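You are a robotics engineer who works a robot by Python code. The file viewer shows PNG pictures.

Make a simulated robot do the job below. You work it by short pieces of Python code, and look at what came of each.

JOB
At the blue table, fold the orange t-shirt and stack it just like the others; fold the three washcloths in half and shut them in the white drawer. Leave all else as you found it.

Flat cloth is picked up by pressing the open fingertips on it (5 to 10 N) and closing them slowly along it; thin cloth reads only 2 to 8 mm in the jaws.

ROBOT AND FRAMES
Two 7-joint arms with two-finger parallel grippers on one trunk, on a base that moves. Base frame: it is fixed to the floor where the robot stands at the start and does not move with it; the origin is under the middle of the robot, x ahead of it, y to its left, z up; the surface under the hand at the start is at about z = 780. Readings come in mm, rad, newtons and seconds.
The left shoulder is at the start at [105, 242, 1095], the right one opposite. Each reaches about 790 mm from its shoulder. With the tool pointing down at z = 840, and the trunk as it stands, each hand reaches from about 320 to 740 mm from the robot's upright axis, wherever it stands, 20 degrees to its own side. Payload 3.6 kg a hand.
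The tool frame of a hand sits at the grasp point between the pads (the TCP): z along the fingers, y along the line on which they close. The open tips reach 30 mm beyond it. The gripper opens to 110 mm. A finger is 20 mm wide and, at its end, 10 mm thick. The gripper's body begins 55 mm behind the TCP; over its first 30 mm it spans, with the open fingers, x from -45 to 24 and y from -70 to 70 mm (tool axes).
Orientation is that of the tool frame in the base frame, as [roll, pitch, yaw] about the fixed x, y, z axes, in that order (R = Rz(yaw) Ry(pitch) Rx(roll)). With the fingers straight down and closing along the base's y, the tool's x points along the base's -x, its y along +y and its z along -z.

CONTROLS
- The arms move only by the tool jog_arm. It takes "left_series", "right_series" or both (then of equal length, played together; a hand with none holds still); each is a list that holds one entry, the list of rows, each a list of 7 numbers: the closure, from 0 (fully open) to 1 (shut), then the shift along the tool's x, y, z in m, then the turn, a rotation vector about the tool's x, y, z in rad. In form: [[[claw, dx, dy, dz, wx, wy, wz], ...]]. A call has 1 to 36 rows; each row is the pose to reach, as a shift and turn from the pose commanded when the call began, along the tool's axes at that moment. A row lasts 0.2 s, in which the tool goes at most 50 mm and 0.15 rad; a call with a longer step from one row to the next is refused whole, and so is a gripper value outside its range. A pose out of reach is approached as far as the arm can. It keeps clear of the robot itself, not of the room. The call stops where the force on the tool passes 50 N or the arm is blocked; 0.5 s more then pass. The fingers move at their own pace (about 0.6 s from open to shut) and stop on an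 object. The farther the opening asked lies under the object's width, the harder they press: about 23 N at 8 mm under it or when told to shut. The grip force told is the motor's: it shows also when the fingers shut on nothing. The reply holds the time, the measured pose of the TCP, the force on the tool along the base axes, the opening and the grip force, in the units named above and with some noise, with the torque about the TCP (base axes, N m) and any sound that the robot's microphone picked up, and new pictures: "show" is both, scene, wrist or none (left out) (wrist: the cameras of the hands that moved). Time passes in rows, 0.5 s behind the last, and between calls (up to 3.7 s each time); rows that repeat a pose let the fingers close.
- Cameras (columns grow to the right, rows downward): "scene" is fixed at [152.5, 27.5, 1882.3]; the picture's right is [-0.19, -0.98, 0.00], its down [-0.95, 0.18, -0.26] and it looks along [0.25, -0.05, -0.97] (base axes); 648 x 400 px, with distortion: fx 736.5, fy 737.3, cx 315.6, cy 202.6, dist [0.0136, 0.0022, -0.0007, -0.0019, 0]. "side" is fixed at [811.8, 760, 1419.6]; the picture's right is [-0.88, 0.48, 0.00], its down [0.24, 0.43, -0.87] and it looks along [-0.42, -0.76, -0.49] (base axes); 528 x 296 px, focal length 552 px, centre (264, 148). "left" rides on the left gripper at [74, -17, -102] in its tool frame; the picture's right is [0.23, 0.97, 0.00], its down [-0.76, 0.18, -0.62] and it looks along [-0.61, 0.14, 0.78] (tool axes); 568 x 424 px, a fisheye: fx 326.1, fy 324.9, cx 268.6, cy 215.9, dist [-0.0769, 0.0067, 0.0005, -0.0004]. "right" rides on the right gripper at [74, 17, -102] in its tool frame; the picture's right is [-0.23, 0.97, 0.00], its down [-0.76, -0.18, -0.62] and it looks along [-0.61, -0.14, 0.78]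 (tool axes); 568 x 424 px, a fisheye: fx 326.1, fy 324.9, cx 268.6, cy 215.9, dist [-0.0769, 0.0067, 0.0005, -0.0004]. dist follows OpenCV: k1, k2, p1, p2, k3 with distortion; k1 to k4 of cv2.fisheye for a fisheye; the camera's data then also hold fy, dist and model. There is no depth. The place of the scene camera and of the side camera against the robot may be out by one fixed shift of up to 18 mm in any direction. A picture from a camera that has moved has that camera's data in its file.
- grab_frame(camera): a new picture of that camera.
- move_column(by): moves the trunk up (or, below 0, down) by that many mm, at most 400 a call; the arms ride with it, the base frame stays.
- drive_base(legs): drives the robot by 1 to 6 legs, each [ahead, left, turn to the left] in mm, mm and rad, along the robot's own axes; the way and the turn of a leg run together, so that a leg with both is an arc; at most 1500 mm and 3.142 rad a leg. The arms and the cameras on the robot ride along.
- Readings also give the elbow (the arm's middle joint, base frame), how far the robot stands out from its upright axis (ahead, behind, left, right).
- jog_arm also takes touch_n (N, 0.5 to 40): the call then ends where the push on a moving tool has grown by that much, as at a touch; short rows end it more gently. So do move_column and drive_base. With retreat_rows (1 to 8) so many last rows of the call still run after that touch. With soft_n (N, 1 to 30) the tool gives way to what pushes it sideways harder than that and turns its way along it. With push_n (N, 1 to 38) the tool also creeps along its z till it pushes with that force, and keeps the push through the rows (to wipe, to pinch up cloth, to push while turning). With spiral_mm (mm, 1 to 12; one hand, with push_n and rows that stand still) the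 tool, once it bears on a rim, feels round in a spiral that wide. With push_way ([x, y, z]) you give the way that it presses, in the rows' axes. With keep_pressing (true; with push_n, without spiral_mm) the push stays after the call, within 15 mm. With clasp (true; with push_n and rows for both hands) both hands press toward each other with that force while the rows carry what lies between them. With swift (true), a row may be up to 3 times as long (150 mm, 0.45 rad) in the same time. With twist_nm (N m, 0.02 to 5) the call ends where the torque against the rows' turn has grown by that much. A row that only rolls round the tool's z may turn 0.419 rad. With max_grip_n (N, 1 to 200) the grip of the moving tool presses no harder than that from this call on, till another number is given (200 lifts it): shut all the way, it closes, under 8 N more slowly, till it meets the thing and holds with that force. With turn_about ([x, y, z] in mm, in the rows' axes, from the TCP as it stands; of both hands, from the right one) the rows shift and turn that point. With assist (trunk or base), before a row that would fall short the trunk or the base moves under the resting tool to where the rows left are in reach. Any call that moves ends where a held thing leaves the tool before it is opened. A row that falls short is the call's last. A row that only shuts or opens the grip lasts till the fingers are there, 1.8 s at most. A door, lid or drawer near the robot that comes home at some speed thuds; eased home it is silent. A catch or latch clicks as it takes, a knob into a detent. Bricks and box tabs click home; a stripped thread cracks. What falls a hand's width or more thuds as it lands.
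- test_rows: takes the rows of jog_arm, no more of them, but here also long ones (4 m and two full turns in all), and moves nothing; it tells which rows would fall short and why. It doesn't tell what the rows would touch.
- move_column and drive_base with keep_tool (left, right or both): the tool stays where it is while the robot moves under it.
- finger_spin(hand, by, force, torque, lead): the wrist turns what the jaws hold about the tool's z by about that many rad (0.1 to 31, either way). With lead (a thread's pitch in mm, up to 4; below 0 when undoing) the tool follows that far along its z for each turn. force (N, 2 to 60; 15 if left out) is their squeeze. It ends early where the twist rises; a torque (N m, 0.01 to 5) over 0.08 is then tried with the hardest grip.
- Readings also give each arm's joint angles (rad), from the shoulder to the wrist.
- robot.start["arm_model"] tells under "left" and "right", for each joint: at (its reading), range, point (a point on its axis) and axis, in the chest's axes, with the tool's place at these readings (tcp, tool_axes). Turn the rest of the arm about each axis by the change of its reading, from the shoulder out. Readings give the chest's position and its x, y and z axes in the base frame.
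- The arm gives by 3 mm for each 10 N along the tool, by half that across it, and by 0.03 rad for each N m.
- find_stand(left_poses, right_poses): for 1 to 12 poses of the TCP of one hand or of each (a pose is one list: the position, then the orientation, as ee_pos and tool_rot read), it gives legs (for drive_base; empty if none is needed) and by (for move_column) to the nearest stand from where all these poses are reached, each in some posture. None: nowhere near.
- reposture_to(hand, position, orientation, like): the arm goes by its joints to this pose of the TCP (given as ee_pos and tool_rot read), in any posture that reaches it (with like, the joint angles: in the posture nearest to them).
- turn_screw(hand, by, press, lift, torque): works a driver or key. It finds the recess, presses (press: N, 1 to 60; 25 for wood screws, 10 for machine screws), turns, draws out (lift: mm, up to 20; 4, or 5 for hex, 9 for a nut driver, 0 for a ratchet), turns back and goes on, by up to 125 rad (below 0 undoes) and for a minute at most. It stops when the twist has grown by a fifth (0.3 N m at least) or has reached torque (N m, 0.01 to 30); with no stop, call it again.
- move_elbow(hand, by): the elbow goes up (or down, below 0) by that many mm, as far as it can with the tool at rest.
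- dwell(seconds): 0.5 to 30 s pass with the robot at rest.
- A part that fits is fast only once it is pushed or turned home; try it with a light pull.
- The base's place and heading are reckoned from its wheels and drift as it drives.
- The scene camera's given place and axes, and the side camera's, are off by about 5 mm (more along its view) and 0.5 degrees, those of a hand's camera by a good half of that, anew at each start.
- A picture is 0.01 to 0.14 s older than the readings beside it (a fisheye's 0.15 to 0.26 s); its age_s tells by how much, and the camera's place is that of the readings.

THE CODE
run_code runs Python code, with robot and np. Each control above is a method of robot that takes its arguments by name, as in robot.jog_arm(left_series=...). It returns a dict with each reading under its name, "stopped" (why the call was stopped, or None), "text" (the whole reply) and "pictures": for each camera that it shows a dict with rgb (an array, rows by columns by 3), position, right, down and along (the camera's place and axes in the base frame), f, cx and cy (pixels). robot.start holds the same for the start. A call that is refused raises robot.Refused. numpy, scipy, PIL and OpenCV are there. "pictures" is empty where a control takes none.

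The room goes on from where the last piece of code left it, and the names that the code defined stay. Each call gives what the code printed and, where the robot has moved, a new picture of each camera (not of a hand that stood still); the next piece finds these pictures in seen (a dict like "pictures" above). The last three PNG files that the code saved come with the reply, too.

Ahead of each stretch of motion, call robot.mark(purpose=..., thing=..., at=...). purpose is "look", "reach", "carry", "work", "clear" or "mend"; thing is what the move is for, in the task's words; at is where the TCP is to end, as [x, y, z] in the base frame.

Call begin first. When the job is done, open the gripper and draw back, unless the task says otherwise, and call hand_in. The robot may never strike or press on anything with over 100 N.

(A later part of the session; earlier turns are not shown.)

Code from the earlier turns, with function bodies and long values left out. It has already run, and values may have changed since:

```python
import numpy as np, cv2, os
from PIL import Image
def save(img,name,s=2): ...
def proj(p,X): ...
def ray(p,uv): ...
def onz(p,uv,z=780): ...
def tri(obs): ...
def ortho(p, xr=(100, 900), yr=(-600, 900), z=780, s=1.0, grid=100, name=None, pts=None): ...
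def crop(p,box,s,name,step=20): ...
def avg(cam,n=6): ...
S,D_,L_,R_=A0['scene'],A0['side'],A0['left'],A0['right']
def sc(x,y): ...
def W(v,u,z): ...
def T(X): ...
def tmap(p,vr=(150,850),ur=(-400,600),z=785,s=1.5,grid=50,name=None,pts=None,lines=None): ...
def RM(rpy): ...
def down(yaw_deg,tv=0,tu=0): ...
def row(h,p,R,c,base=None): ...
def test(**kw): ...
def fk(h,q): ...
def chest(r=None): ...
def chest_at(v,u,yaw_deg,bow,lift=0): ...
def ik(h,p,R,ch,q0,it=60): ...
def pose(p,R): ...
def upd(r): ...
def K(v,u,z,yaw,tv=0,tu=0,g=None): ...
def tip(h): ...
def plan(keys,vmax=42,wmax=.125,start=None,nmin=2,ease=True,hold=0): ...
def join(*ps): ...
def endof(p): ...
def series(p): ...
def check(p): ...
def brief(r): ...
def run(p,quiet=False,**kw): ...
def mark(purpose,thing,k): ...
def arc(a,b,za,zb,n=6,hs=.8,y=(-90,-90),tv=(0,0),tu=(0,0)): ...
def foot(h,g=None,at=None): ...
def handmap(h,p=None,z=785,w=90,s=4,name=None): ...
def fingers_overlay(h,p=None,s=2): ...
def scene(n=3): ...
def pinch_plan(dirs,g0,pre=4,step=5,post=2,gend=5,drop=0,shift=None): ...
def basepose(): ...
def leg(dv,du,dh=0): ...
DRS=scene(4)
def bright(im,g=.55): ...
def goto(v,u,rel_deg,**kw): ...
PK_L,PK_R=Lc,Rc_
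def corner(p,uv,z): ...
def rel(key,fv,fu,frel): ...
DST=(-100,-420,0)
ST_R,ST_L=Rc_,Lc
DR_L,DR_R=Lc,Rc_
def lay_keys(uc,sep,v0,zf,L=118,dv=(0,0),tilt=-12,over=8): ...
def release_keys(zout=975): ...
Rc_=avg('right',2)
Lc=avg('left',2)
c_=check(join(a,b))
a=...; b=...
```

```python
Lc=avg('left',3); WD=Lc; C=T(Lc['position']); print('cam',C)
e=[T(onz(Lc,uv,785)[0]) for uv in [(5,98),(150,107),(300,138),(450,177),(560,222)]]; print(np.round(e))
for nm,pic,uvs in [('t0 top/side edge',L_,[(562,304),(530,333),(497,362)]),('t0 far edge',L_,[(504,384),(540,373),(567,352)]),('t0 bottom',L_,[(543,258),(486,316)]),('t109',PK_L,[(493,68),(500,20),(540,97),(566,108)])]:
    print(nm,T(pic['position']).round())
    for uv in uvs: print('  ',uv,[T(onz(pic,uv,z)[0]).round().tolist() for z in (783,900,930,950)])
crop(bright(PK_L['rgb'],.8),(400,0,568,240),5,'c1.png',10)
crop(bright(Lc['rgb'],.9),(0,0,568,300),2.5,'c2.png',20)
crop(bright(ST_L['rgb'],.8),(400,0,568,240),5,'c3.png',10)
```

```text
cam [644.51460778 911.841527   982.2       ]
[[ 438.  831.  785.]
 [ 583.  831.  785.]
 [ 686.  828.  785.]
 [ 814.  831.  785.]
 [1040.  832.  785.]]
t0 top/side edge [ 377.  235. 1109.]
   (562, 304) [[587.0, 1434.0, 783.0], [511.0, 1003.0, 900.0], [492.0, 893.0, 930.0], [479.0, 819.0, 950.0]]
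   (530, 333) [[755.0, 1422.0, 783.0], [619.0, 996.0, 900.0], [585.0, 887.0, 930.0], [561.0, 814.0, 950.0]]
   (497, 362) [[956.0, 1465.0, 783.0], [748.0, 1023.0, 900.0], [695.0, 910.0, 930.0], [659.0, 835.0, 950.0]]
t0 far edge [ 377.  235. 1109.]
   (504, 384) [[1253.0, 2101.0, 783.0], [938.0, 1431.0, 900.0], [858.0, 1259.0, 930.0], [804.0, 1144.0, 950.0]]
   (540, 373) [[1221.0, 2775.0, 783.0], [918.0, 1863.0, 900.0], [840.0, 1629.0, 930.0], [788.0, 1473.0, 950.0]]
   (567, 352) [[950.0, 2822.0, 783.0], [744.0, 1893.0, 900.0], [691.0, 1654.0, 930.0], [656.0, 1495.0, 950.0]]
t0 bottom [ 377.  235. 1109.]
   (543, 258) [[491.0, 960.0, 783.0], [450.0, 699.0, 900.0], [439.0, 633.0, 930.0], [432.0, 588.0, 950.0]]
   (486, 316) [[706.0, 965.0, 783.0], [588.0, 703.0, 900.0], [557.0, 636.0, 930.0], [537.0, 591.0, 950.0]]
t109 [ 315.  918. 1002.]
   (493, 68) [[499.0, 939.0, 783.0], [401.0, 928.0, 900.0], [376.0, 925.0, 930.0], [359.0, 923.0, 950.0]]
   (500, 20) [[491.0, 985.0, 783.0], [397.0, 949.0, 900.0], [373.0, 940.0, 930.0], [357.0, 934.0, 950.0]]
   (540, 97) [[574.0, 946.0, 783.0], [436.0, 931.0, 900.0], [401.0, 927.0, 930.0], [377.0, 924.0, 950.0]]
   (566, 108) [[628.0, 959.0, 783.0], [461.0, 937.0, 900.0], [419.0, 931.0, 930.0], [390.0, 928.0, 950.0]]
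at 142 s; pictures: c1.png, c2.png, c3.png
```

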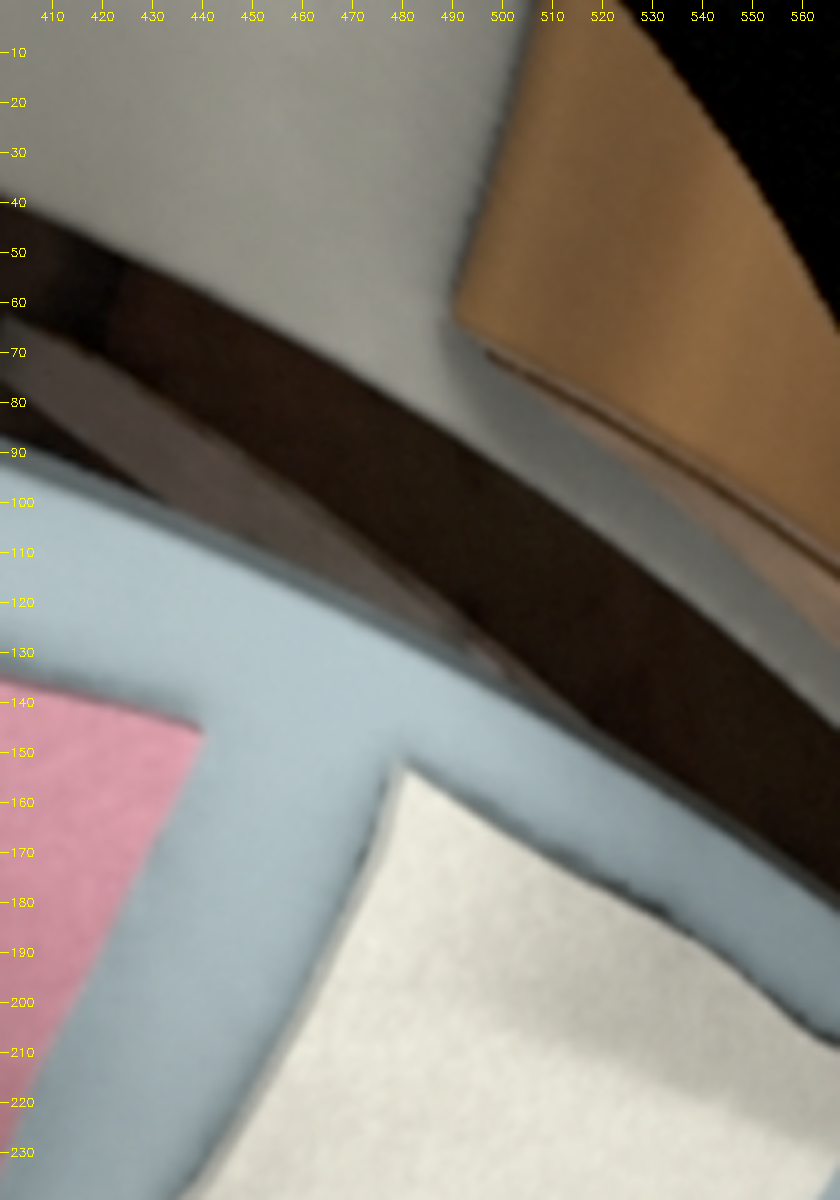

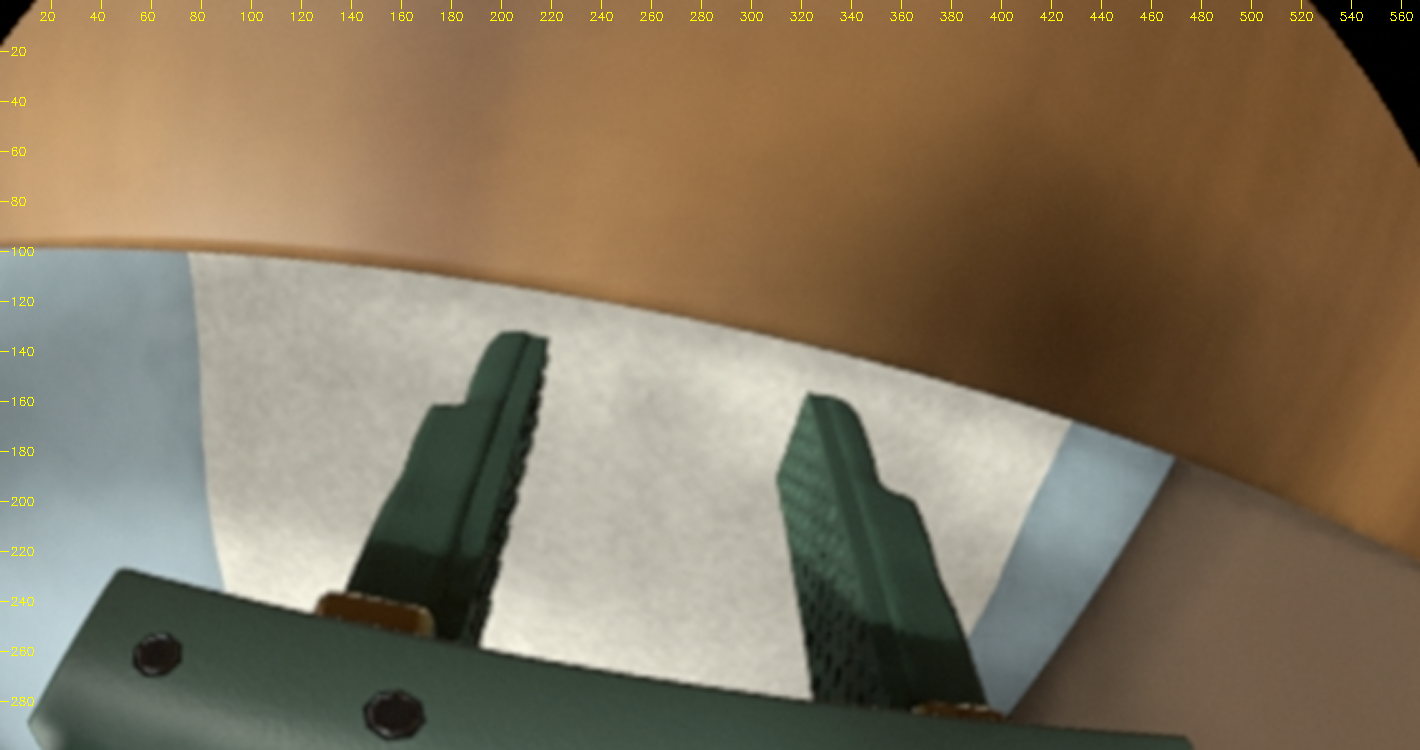

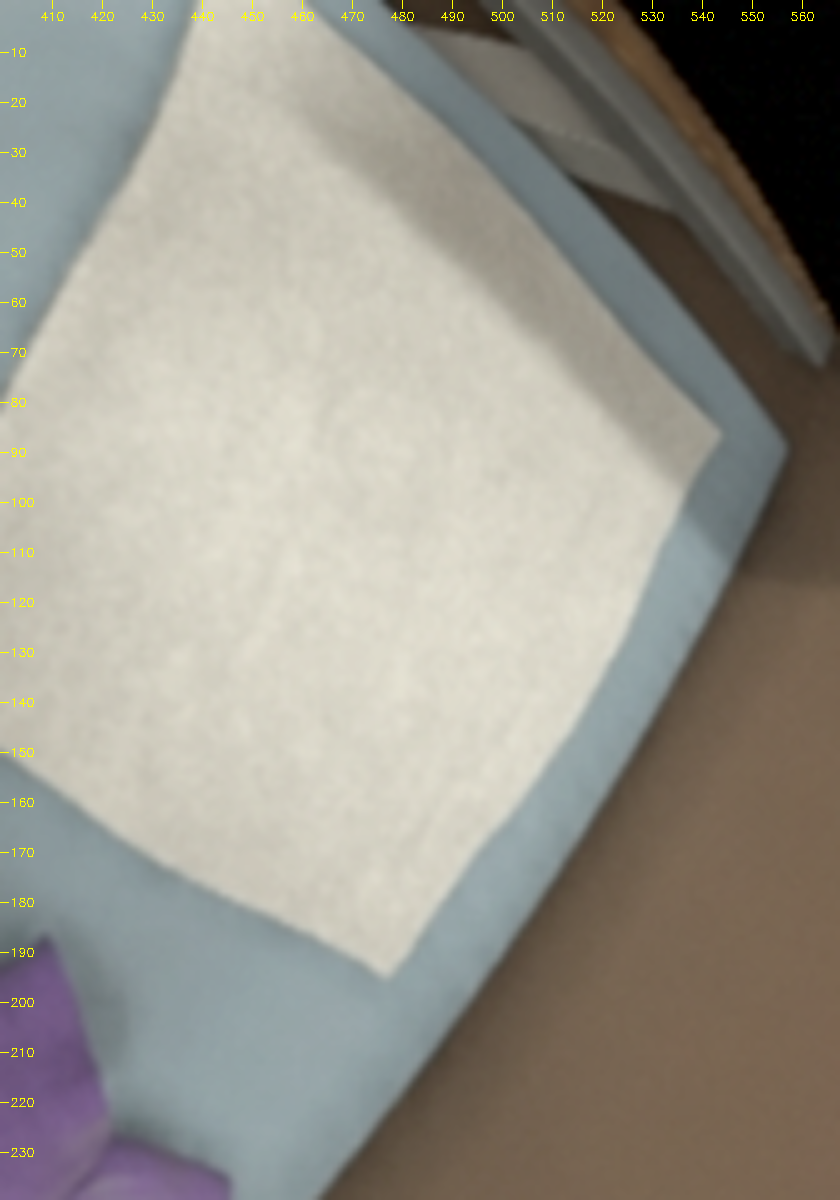

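```python
a=plan({'left':[K(657,830,848,-90,0,24),K(656,830,793,-90,0,24)],'right':[K(650,618,830,-89,0,12),K(648,617,787,-89,0,12)]},vmax=26)
for P_,R__,c_ in a['left'][::2]+a['left'][-1:]: print(T(P_+R__@np.array([74,-17,-102])).round(),end=' ')
c_=check(a); print(c_)
if 'every row' in c_:
    mark('reach','white washcloth',K(656,830,789,-90,0,24))
    r=run(a,touch_n=None) if False else run(a)
```

```text
[644. 904. 985.] [641. 865. 996.] [639. 844. 988.] [639. 844. 944.] [639. 844. 944.] 7 rows: every row is in reach
t=144.4 stopped=None
 left: tip=[656.2 830.4 792.8] gap=43.2 grip=0.1 F=[-0.1, 0.3, 0.4] q=[ 1.59  0.11 -1.44  0.69  1.68 -2.06 -0.38]
 right: tip=[648.9 617.3 786.6] gap=44.5 grip=0.0 F=[0.1, -0.1, 0.6] q=[ 1.66  0.02 -1.61  0.73 -1.93  1.52 -1.28] 
 left joints allow a turn about the tool's z of: [2.618, -3.316] | right joints allow a turn about the tool's z of: [4.363, -1.745]
at 144 s; pictures: scene, right, left, side
```

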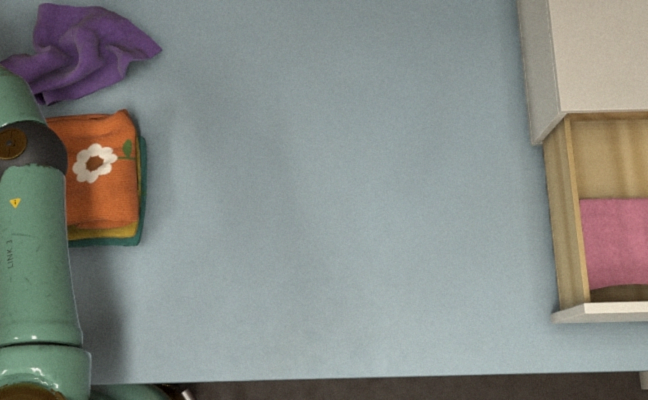

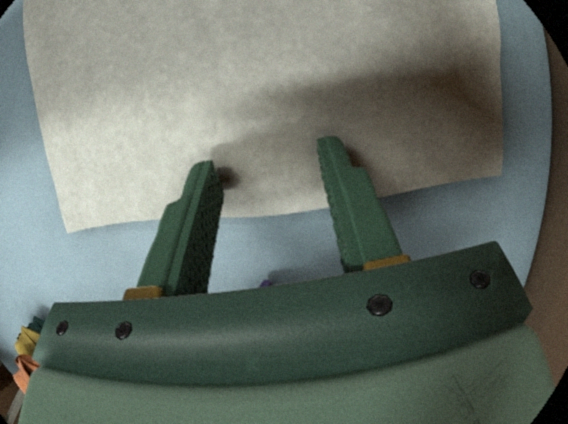

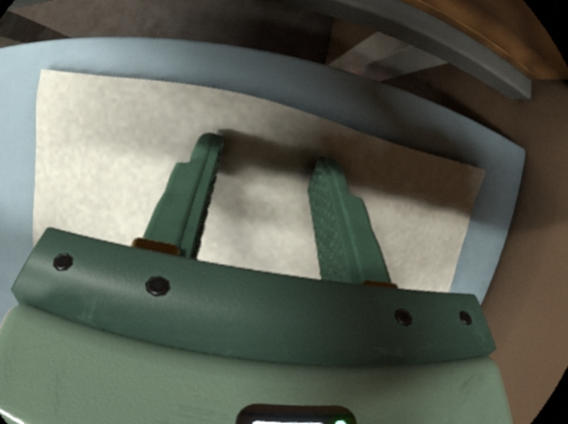

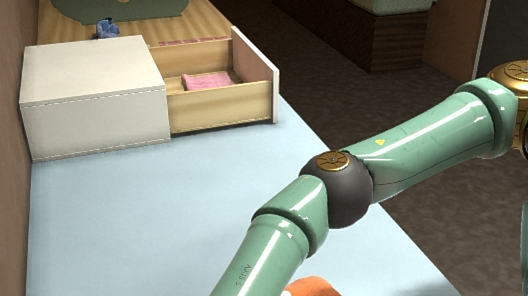

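```python
Lc,Rc_=seen['left'],seen['right']
ln,lf=corner(Lc,(41,70),786),corner(Lc,(485.5,171),786); rn,rf=corner(Rc_,(67,232),781),corner(Rc_,(502,175),781)
print(ln,lf,rn,rf,(ln+lf)/2,(rn+rf)/2)
dl=float(np.clip((ln[0]+lf[0])/2-tip('left')[0],-4,4)); dr=float(np.clip((rn[0]+rf[0])/2+1-tip('right')[0],-4,4)); print(dl,dr)
mark('work','white washcloth (pinch its middle line)',K(656,830,789,-90,0,24))
r=run(pinch_plan({'left':(0,0),'right':(0,0)},44,pre=4,gend=6,step=6,shift={'left':(dl,0),'right':(dr,0)}),push_n=7)
```

```text
[514.7 866.2 786. ] [796.  860.1 786. ] [507.5 600.7 781. ] [785.9 589.6 781. ] [655.35 863.15 786.  ] [646.7  595.15 781.  ]
-0.8158717191232654 -1.1995761836745942
t=153.2 stopped=None
 left: tip=[655.3 832.7 790.6] gap=7.5 grip=3.5 F=[-1.0, -0.8, 7.3] q=[ 1.59  0.12 -1.44  0.69  1.67 -2.05 -0.38]
 right: tip=[647.  620.  779.5] gap=5.2 grip=16.4 F=[-0.2, 0.0, 7.2] q=[ 1.64  0.01 -1.62  0.73 -1.93  1.5  -1.26] 
 left joints allow a turn about the tool's z of: [2.618, -3.316] | right joints allow a turn about the tool's z of: [4.363, -1.745]
at 153 s; pictures: scene, right, left, side
```

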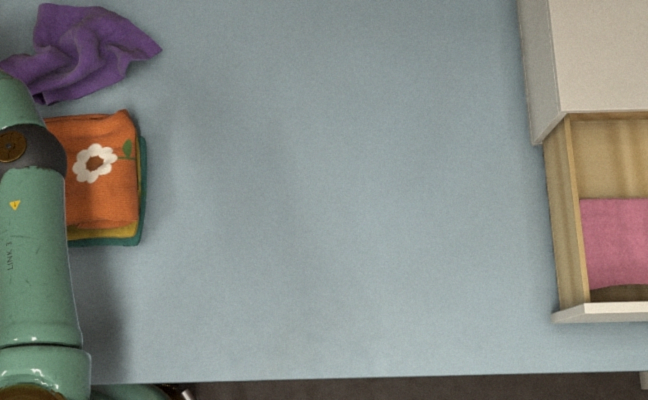

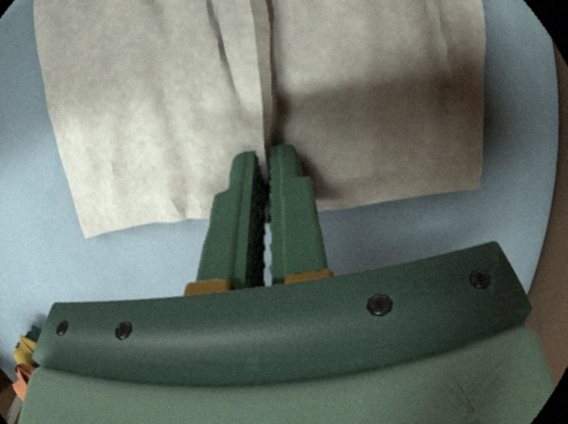

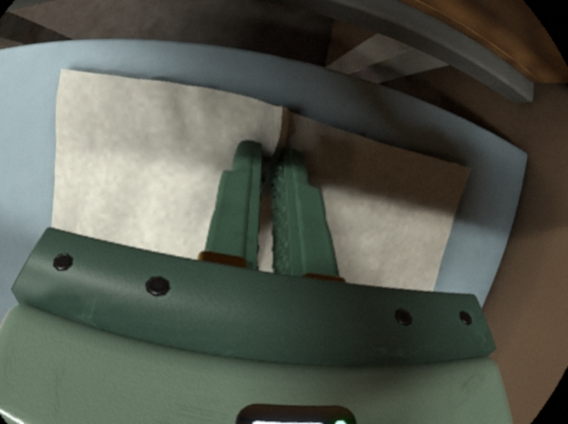

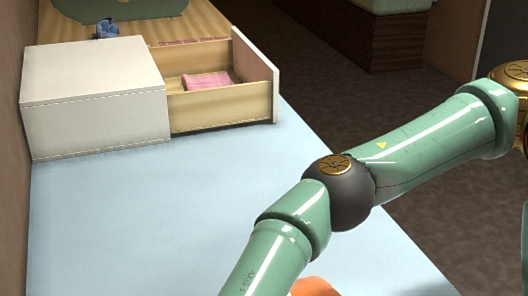

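```python
kl=rel(K(318,-357,1070,-90),*DST); kr=rel(K(318,-568,1066,-90),*DST)
print(T(kl[0]),T(kr[0]))
p=plan({'left':[K(645,828,880,-90,0,22),K(560,800,1005,-89,0,12),kl],'right':[K(637,616,872,-89,0,11),K(555,589,1000,-88,0,6),kr]},vmax=38)
c_=check(p); print(c_)
if 'every row' in c_:
    mark('work','white washcloth (lift into a half fold)',kl)
    r=run(p)
```

```text
[ 412.84564601  675.95306441 1070.        ] [ 429.77402851  465.63323685 1066.        ]
13 rows: every row is in reach
t=156.5 stopped=None
 left: tip=[ 413.3  675.7 1066.9] gap=4.0 grip=22.5 F=[-0.3, -1.9, 0.0] q=[ 2.31  0.44 -1.51  1.85  2.8  -2.09  0.61]
 right: tip=[ 430.8  465.8 1063.7] gap=4.6 grip=15.5 F=[0.4, 2.1, 0.3] q=[ 2.32  0.67 -1.53  1.96 -1.81  2.15 -0.98] 
 left joints allow a turn about the tool's z of: [3.84, -2.793] | right joints allow a turn about the tool's z of: [4.363, -1.92]
at 156 s; pictures: scene, right, left, side
```

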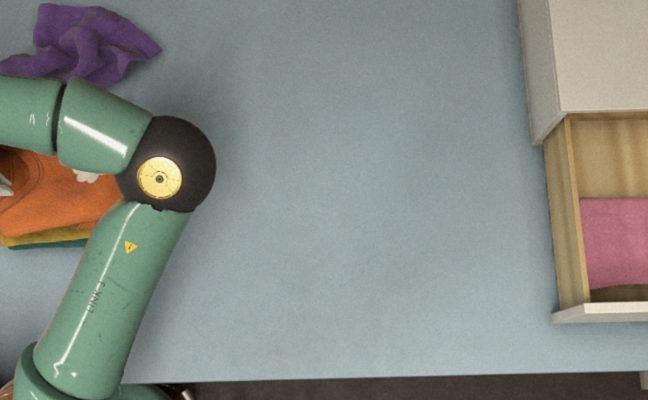

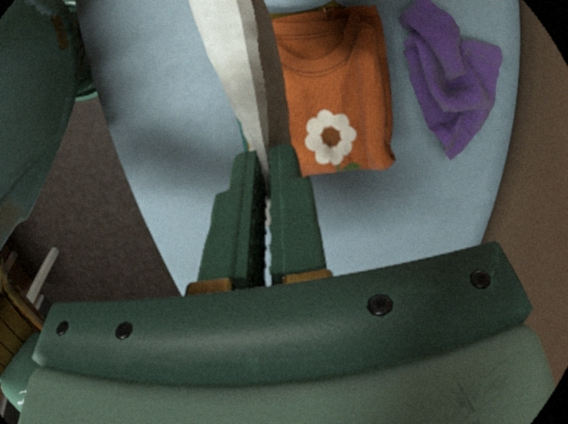

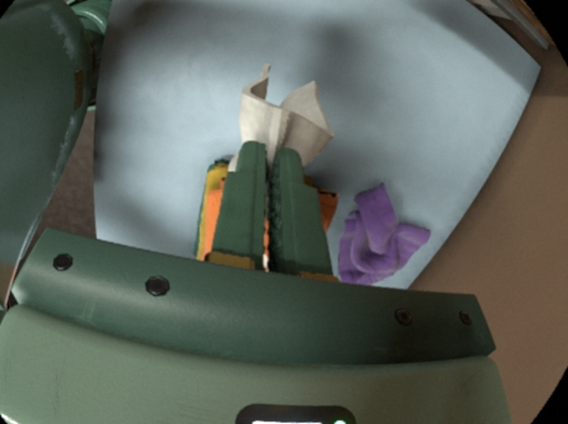

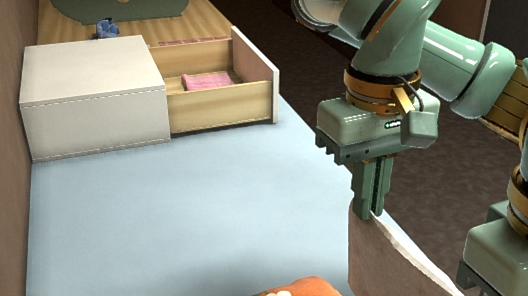

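```python
mark('carry','white washcloth',K(318,-357,1070,-90))
r=goto(*DST)
Rc_=avg('right',2); Lc=avg('left',2)
a=tmap(Lc,vr=(200,600),ur=(-680,-260),z=929,s=1.7,grid=20); b=tmap(Rc_,vr=(200,600),ur=(-680,-260),z=925,s=1.7,grid=20)
Image.fromarray(np.hstack([a,b])).save('c1.png')
a=tmap(Lc,vr=(200,600),ur=(-680,-260),z=804,s=1.7,grid=20); b=tmap(Rc_,vr=(200,600),ur=(-680,-260),z=800,s=1.7,grid=20)
Image.fromarray(np.hstack([a,b])).save('c2.png')
crop(avg('side',4),(170,0,300,100),9,'c3.png',10)
```

```text
leg [-1.41298e+02 -9.94750e+02 -8.00000e-02] stopped None t 162.9 base [-120.1 -420.7] -1.4 tips [ 306. -362. 1066.] [ 303. -573. 1064.]
at 164 s; pictures: scene, right, left, side, c1.png, c2.png, c3.png
```

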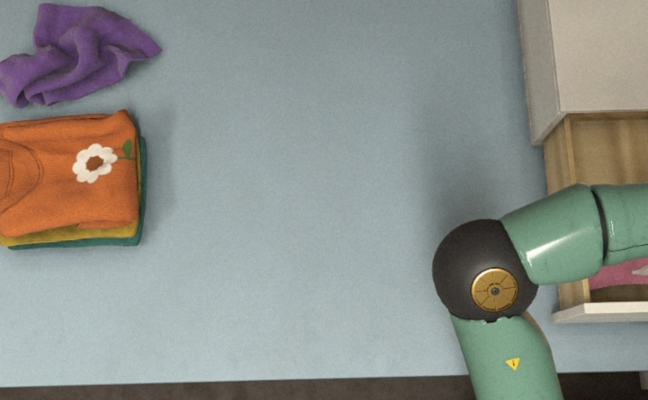

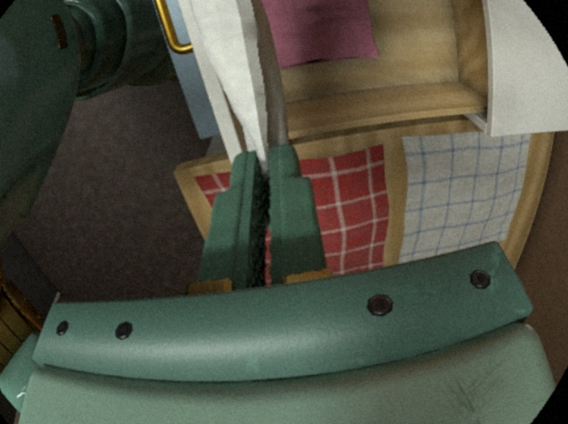

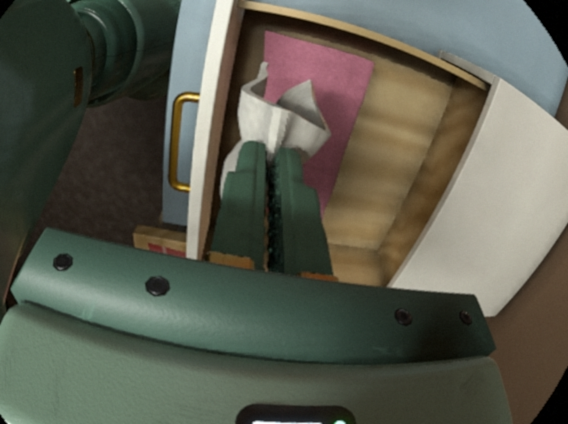

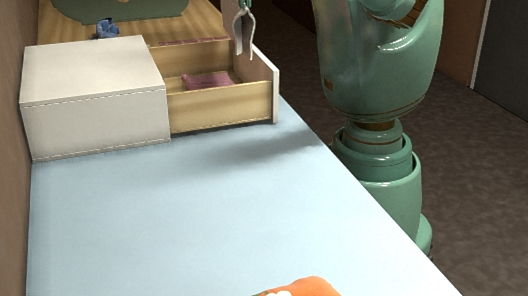

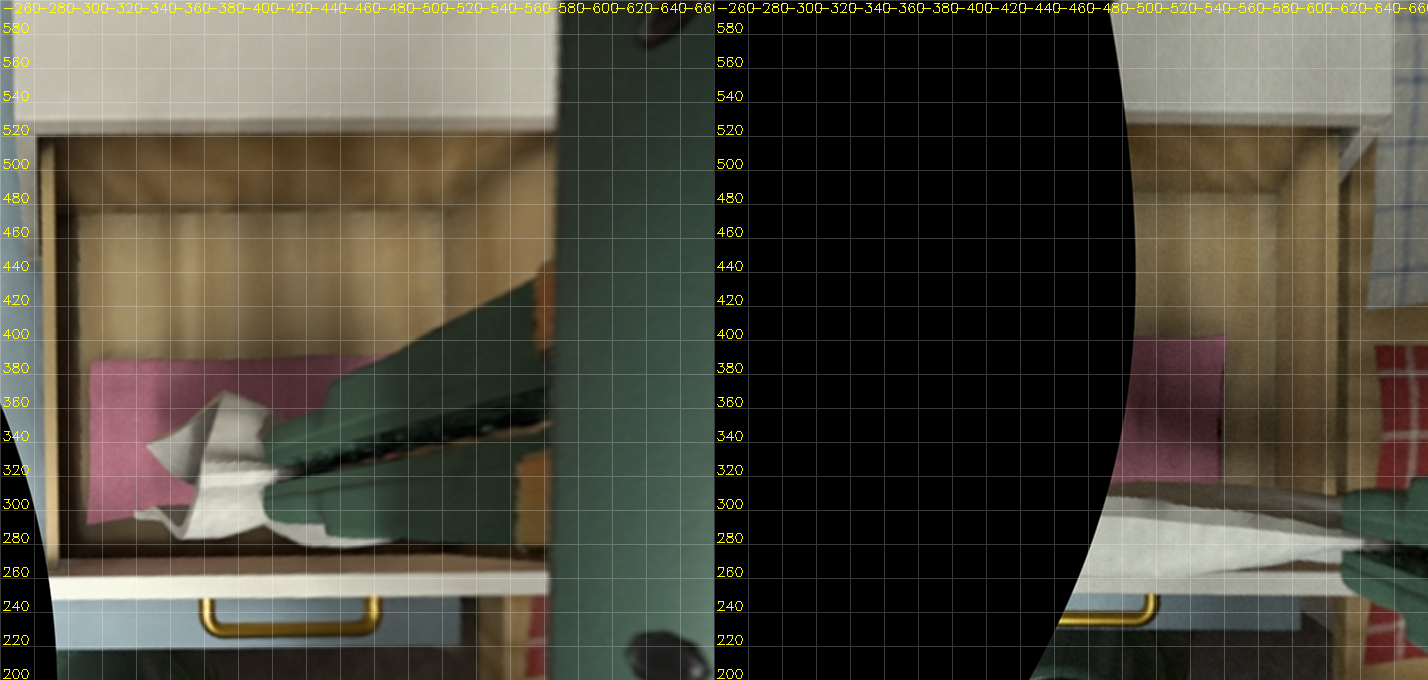

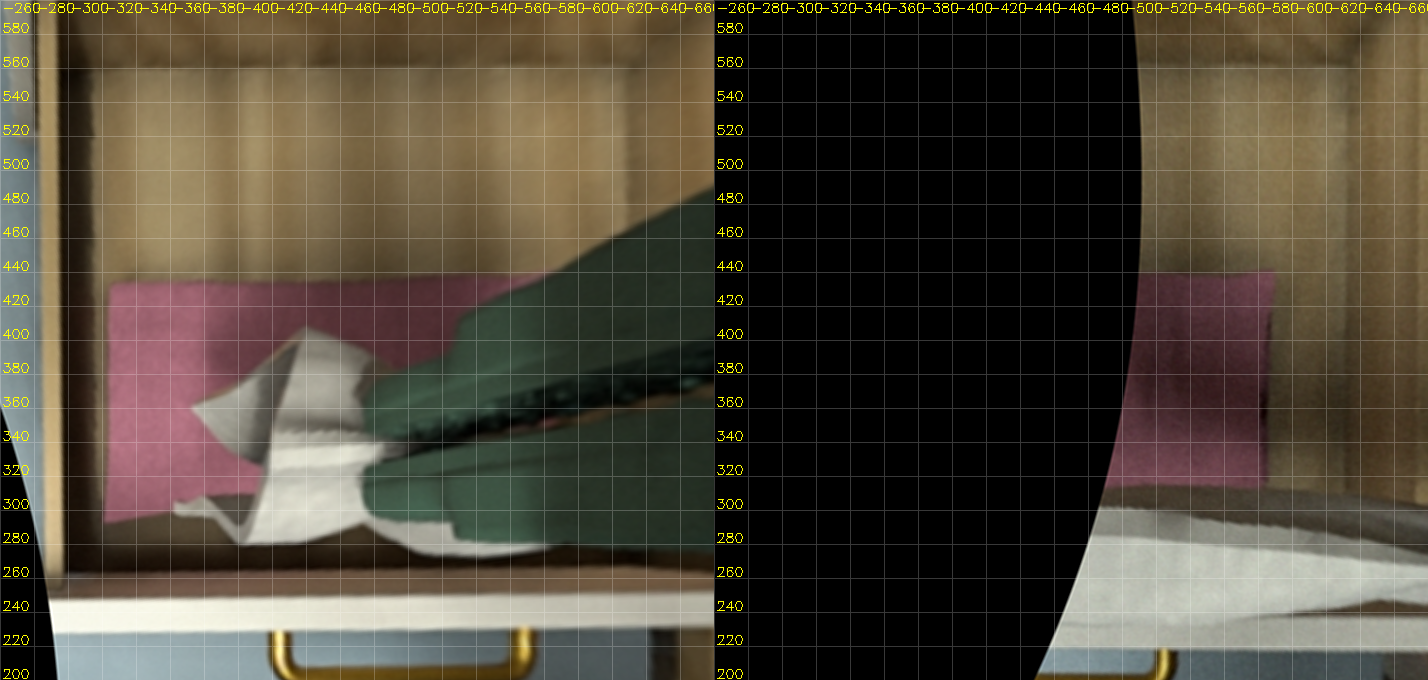

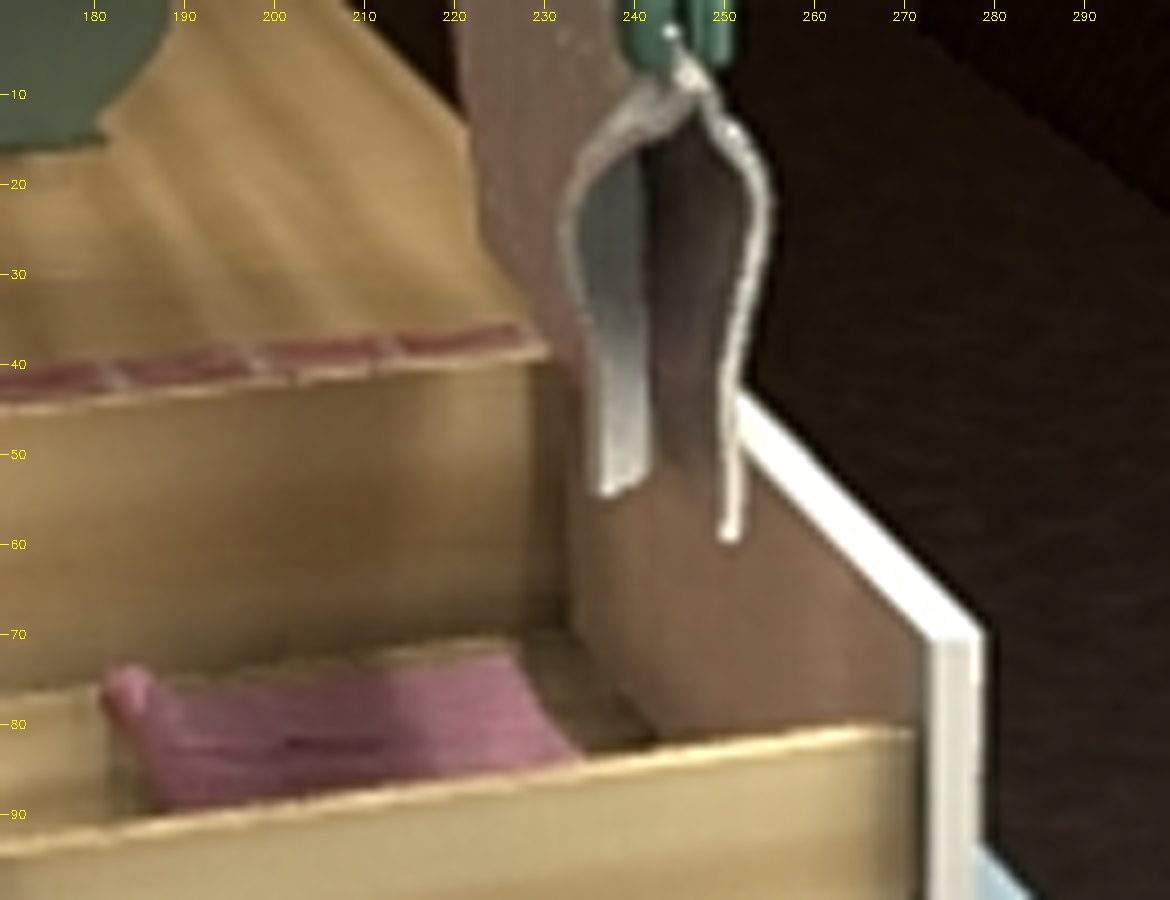

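```python
ks={}
for h,u,dz,tu in (('left',-353,0,14),('right',-563,-4,2)):
    ks[h]=[K(298,u,1025+dz,-90,0,tu*.6),K(280,u,975+dz,-90,0,tu),K(279,u,938+dz,-90,0,tu),K(305,u,927+dz,-90,0,tu),K(348,u,914+dz,-90,-3,tu),K(392,u,878+dz,-90,-6,tu),K(424,u,825+dz,-90,-9,tu)]
p=plan(ks,vmax=28)
c_=check(p); print(c_)
if 'every row' in c_:
    mark('carry','white washcloth',K(424,-353,825,-90,-9,14))
    r=run(p,show='both'); H=r['pictures']
    a=tmap(H['left'],vr=(240,540),ur=(-640,-280),z=810,s=2,grid=20); b=tmap(H['right'],vr=(240,540),ur=(-640,-280),z=806,s=2,grid=20)
    Image.fromarray(np.hstack([a,b])).save('c1.png')
```

```text
13 rows: every row is in reach
t=166.6 stopped=None
 left: tip=[ 423.8 -353.1  825.4] gap=4.0 grip=23.4 F=[-0.3, 0.2, 0.9] q=[ 1.78  0.17 -1.71  1.27  2.34 -2.11  0.27]
 right: tip=[ 424.5 -562.7  821.2] gap=4.6 grip=15.6 F=[-0.1, 0.3, 1.0] q=[ 1.81  0.47 -1.75  1.46 -1.95  1.75 -1.16] 
 left joints allow a turn about the tool's z of: [3.665, -3.316] | right joints allow a turn about the tool's z of: [4.538, -1.745]
at 167 s; pictures: scene, right, left, side, c1.png
```

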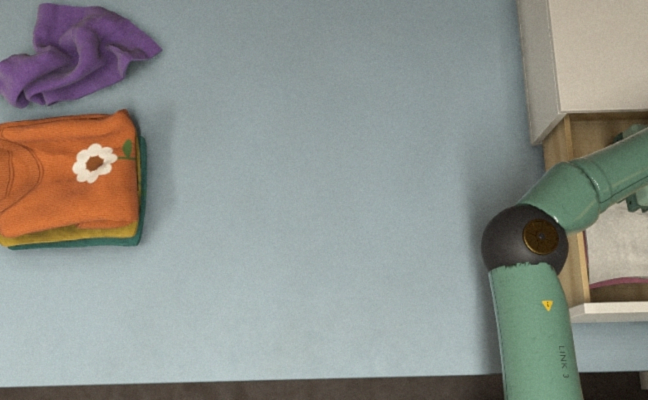

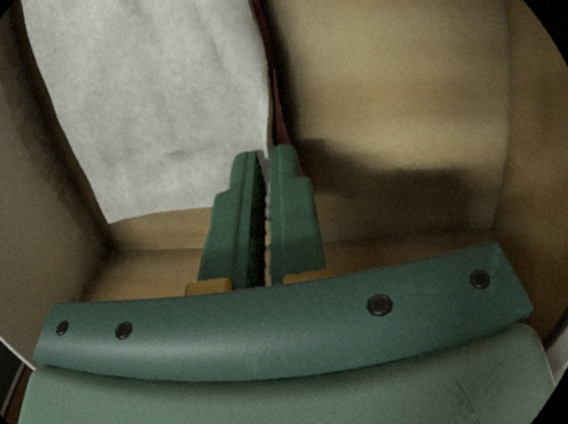

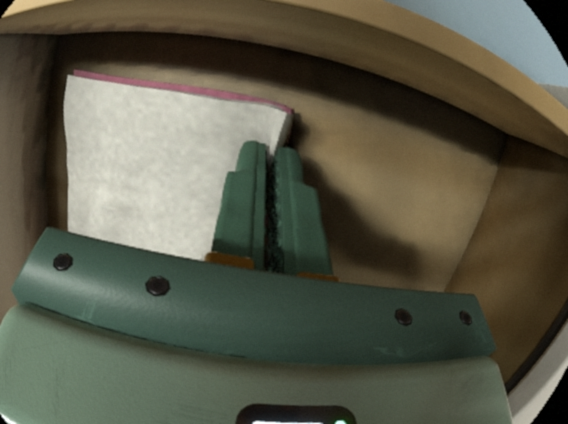

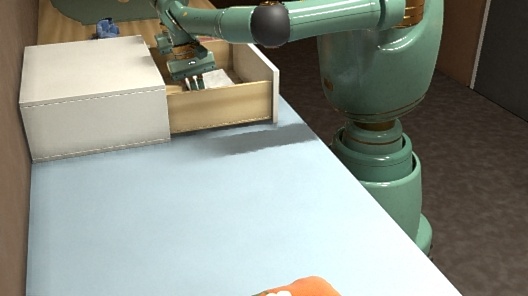

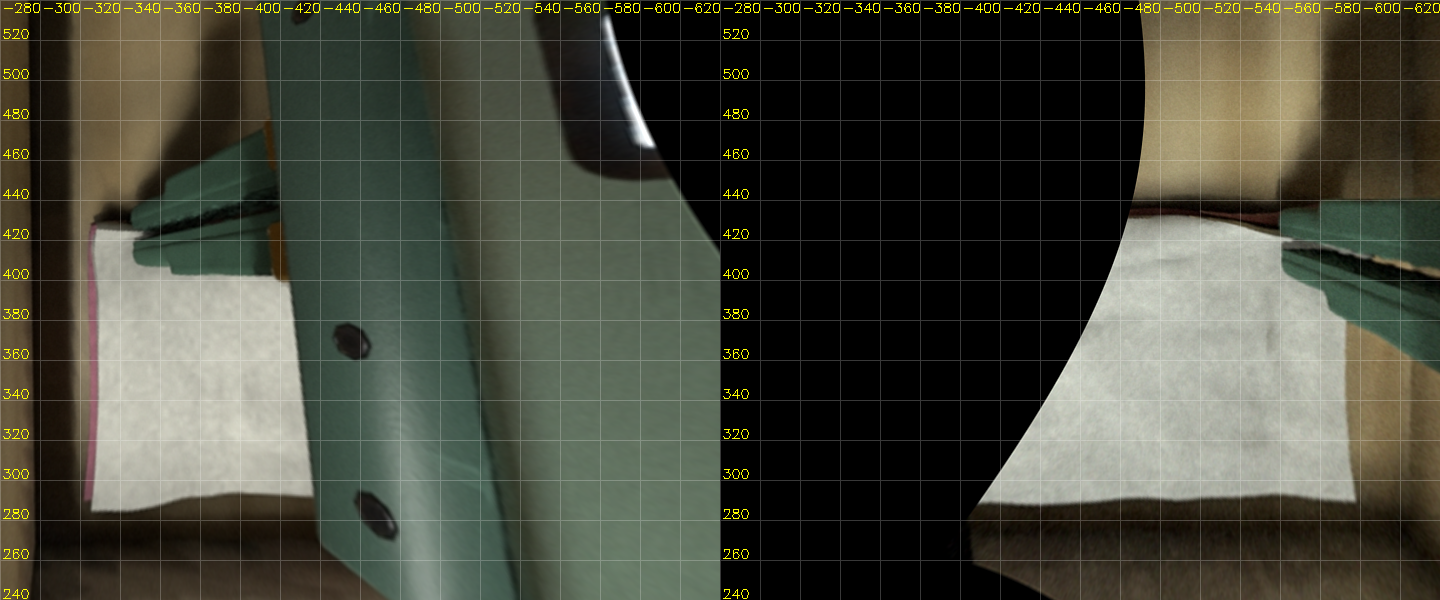

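```python
def release_keys(zout=975,tul=0,tur=0,tv=-9):
    tl,tr=tip('left'),tip('right'); TU={'left':tul,'right':tur}
    a=plan({h:[K(t[0]+3,t[1],t[2]+1,-90,tv,TU[h],g=24)] for h,t in(('left',tl),('right',tr))},nmin=2)
    b=plan({h:[K(t[0]+19,t[1],t[2]+5,-90,-2,TU[h],g=24),K(t[0]+14,t[1],t[2]+70,-90,0,TU[h]/2,g=30),K(t[0]-15,t[1],zout,-90,0,g=44)] for h,t in(('left',tl),('right',tr))},start=endof(a),vmax=36)
    return join(a,b)
p=release_keys(tul=14,tur=2); c_=check(p); print(c_)
if 'every row' in c_:
    mark('clear','white washcloth',K(409,-353,975,-90))
    r=run(p,show='both'); H=r['pictures']
    a=tmap(H['left'],vr=(240,540),ur=(-640,-280),z=810,s=2,grid=20); b=tmap(H['right'],vr=(240,540),ur=(-640,-280),z=806,s=2,grid=20)
    Image.fromarray(np.hstack([a,b])).save('c1.png')
    crop(avg('side',4),(140,20,300,140),8,'c2.png',10)
    PS=scene(6); tmap(PS,vr=(570,800),ur=(270,560),z=795,s=4.5,grid=20,name='c3.png')
```

```text
9 rows: every row is in reach
t=168.9 stopped=None
 left: tip=[ 409.1 -353.3  974.9] gap=45.0 grip=0.1 F=[0.3, 0.1, 0.0] q=[ 2.02  0.4  -1.53  1.6   2.47 -2.07  0.37]
 right: tip=[ 409.7 -563.2  975.3] gap=44.9 grip=0.0 F=[0.2, 0.0, 0.5] q=[ 2.13  0.54 -1.69  1.66 -1.92  1.94 -1.12] 
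 left joints allow a turn about the tool's z of: [3.84, -3.316] | right joints allow a turn about the tool's z of: [4.538, -1.92]
at 169 s; pictures: scene, right, left, side, c1.png, c2.png, c3.png
```

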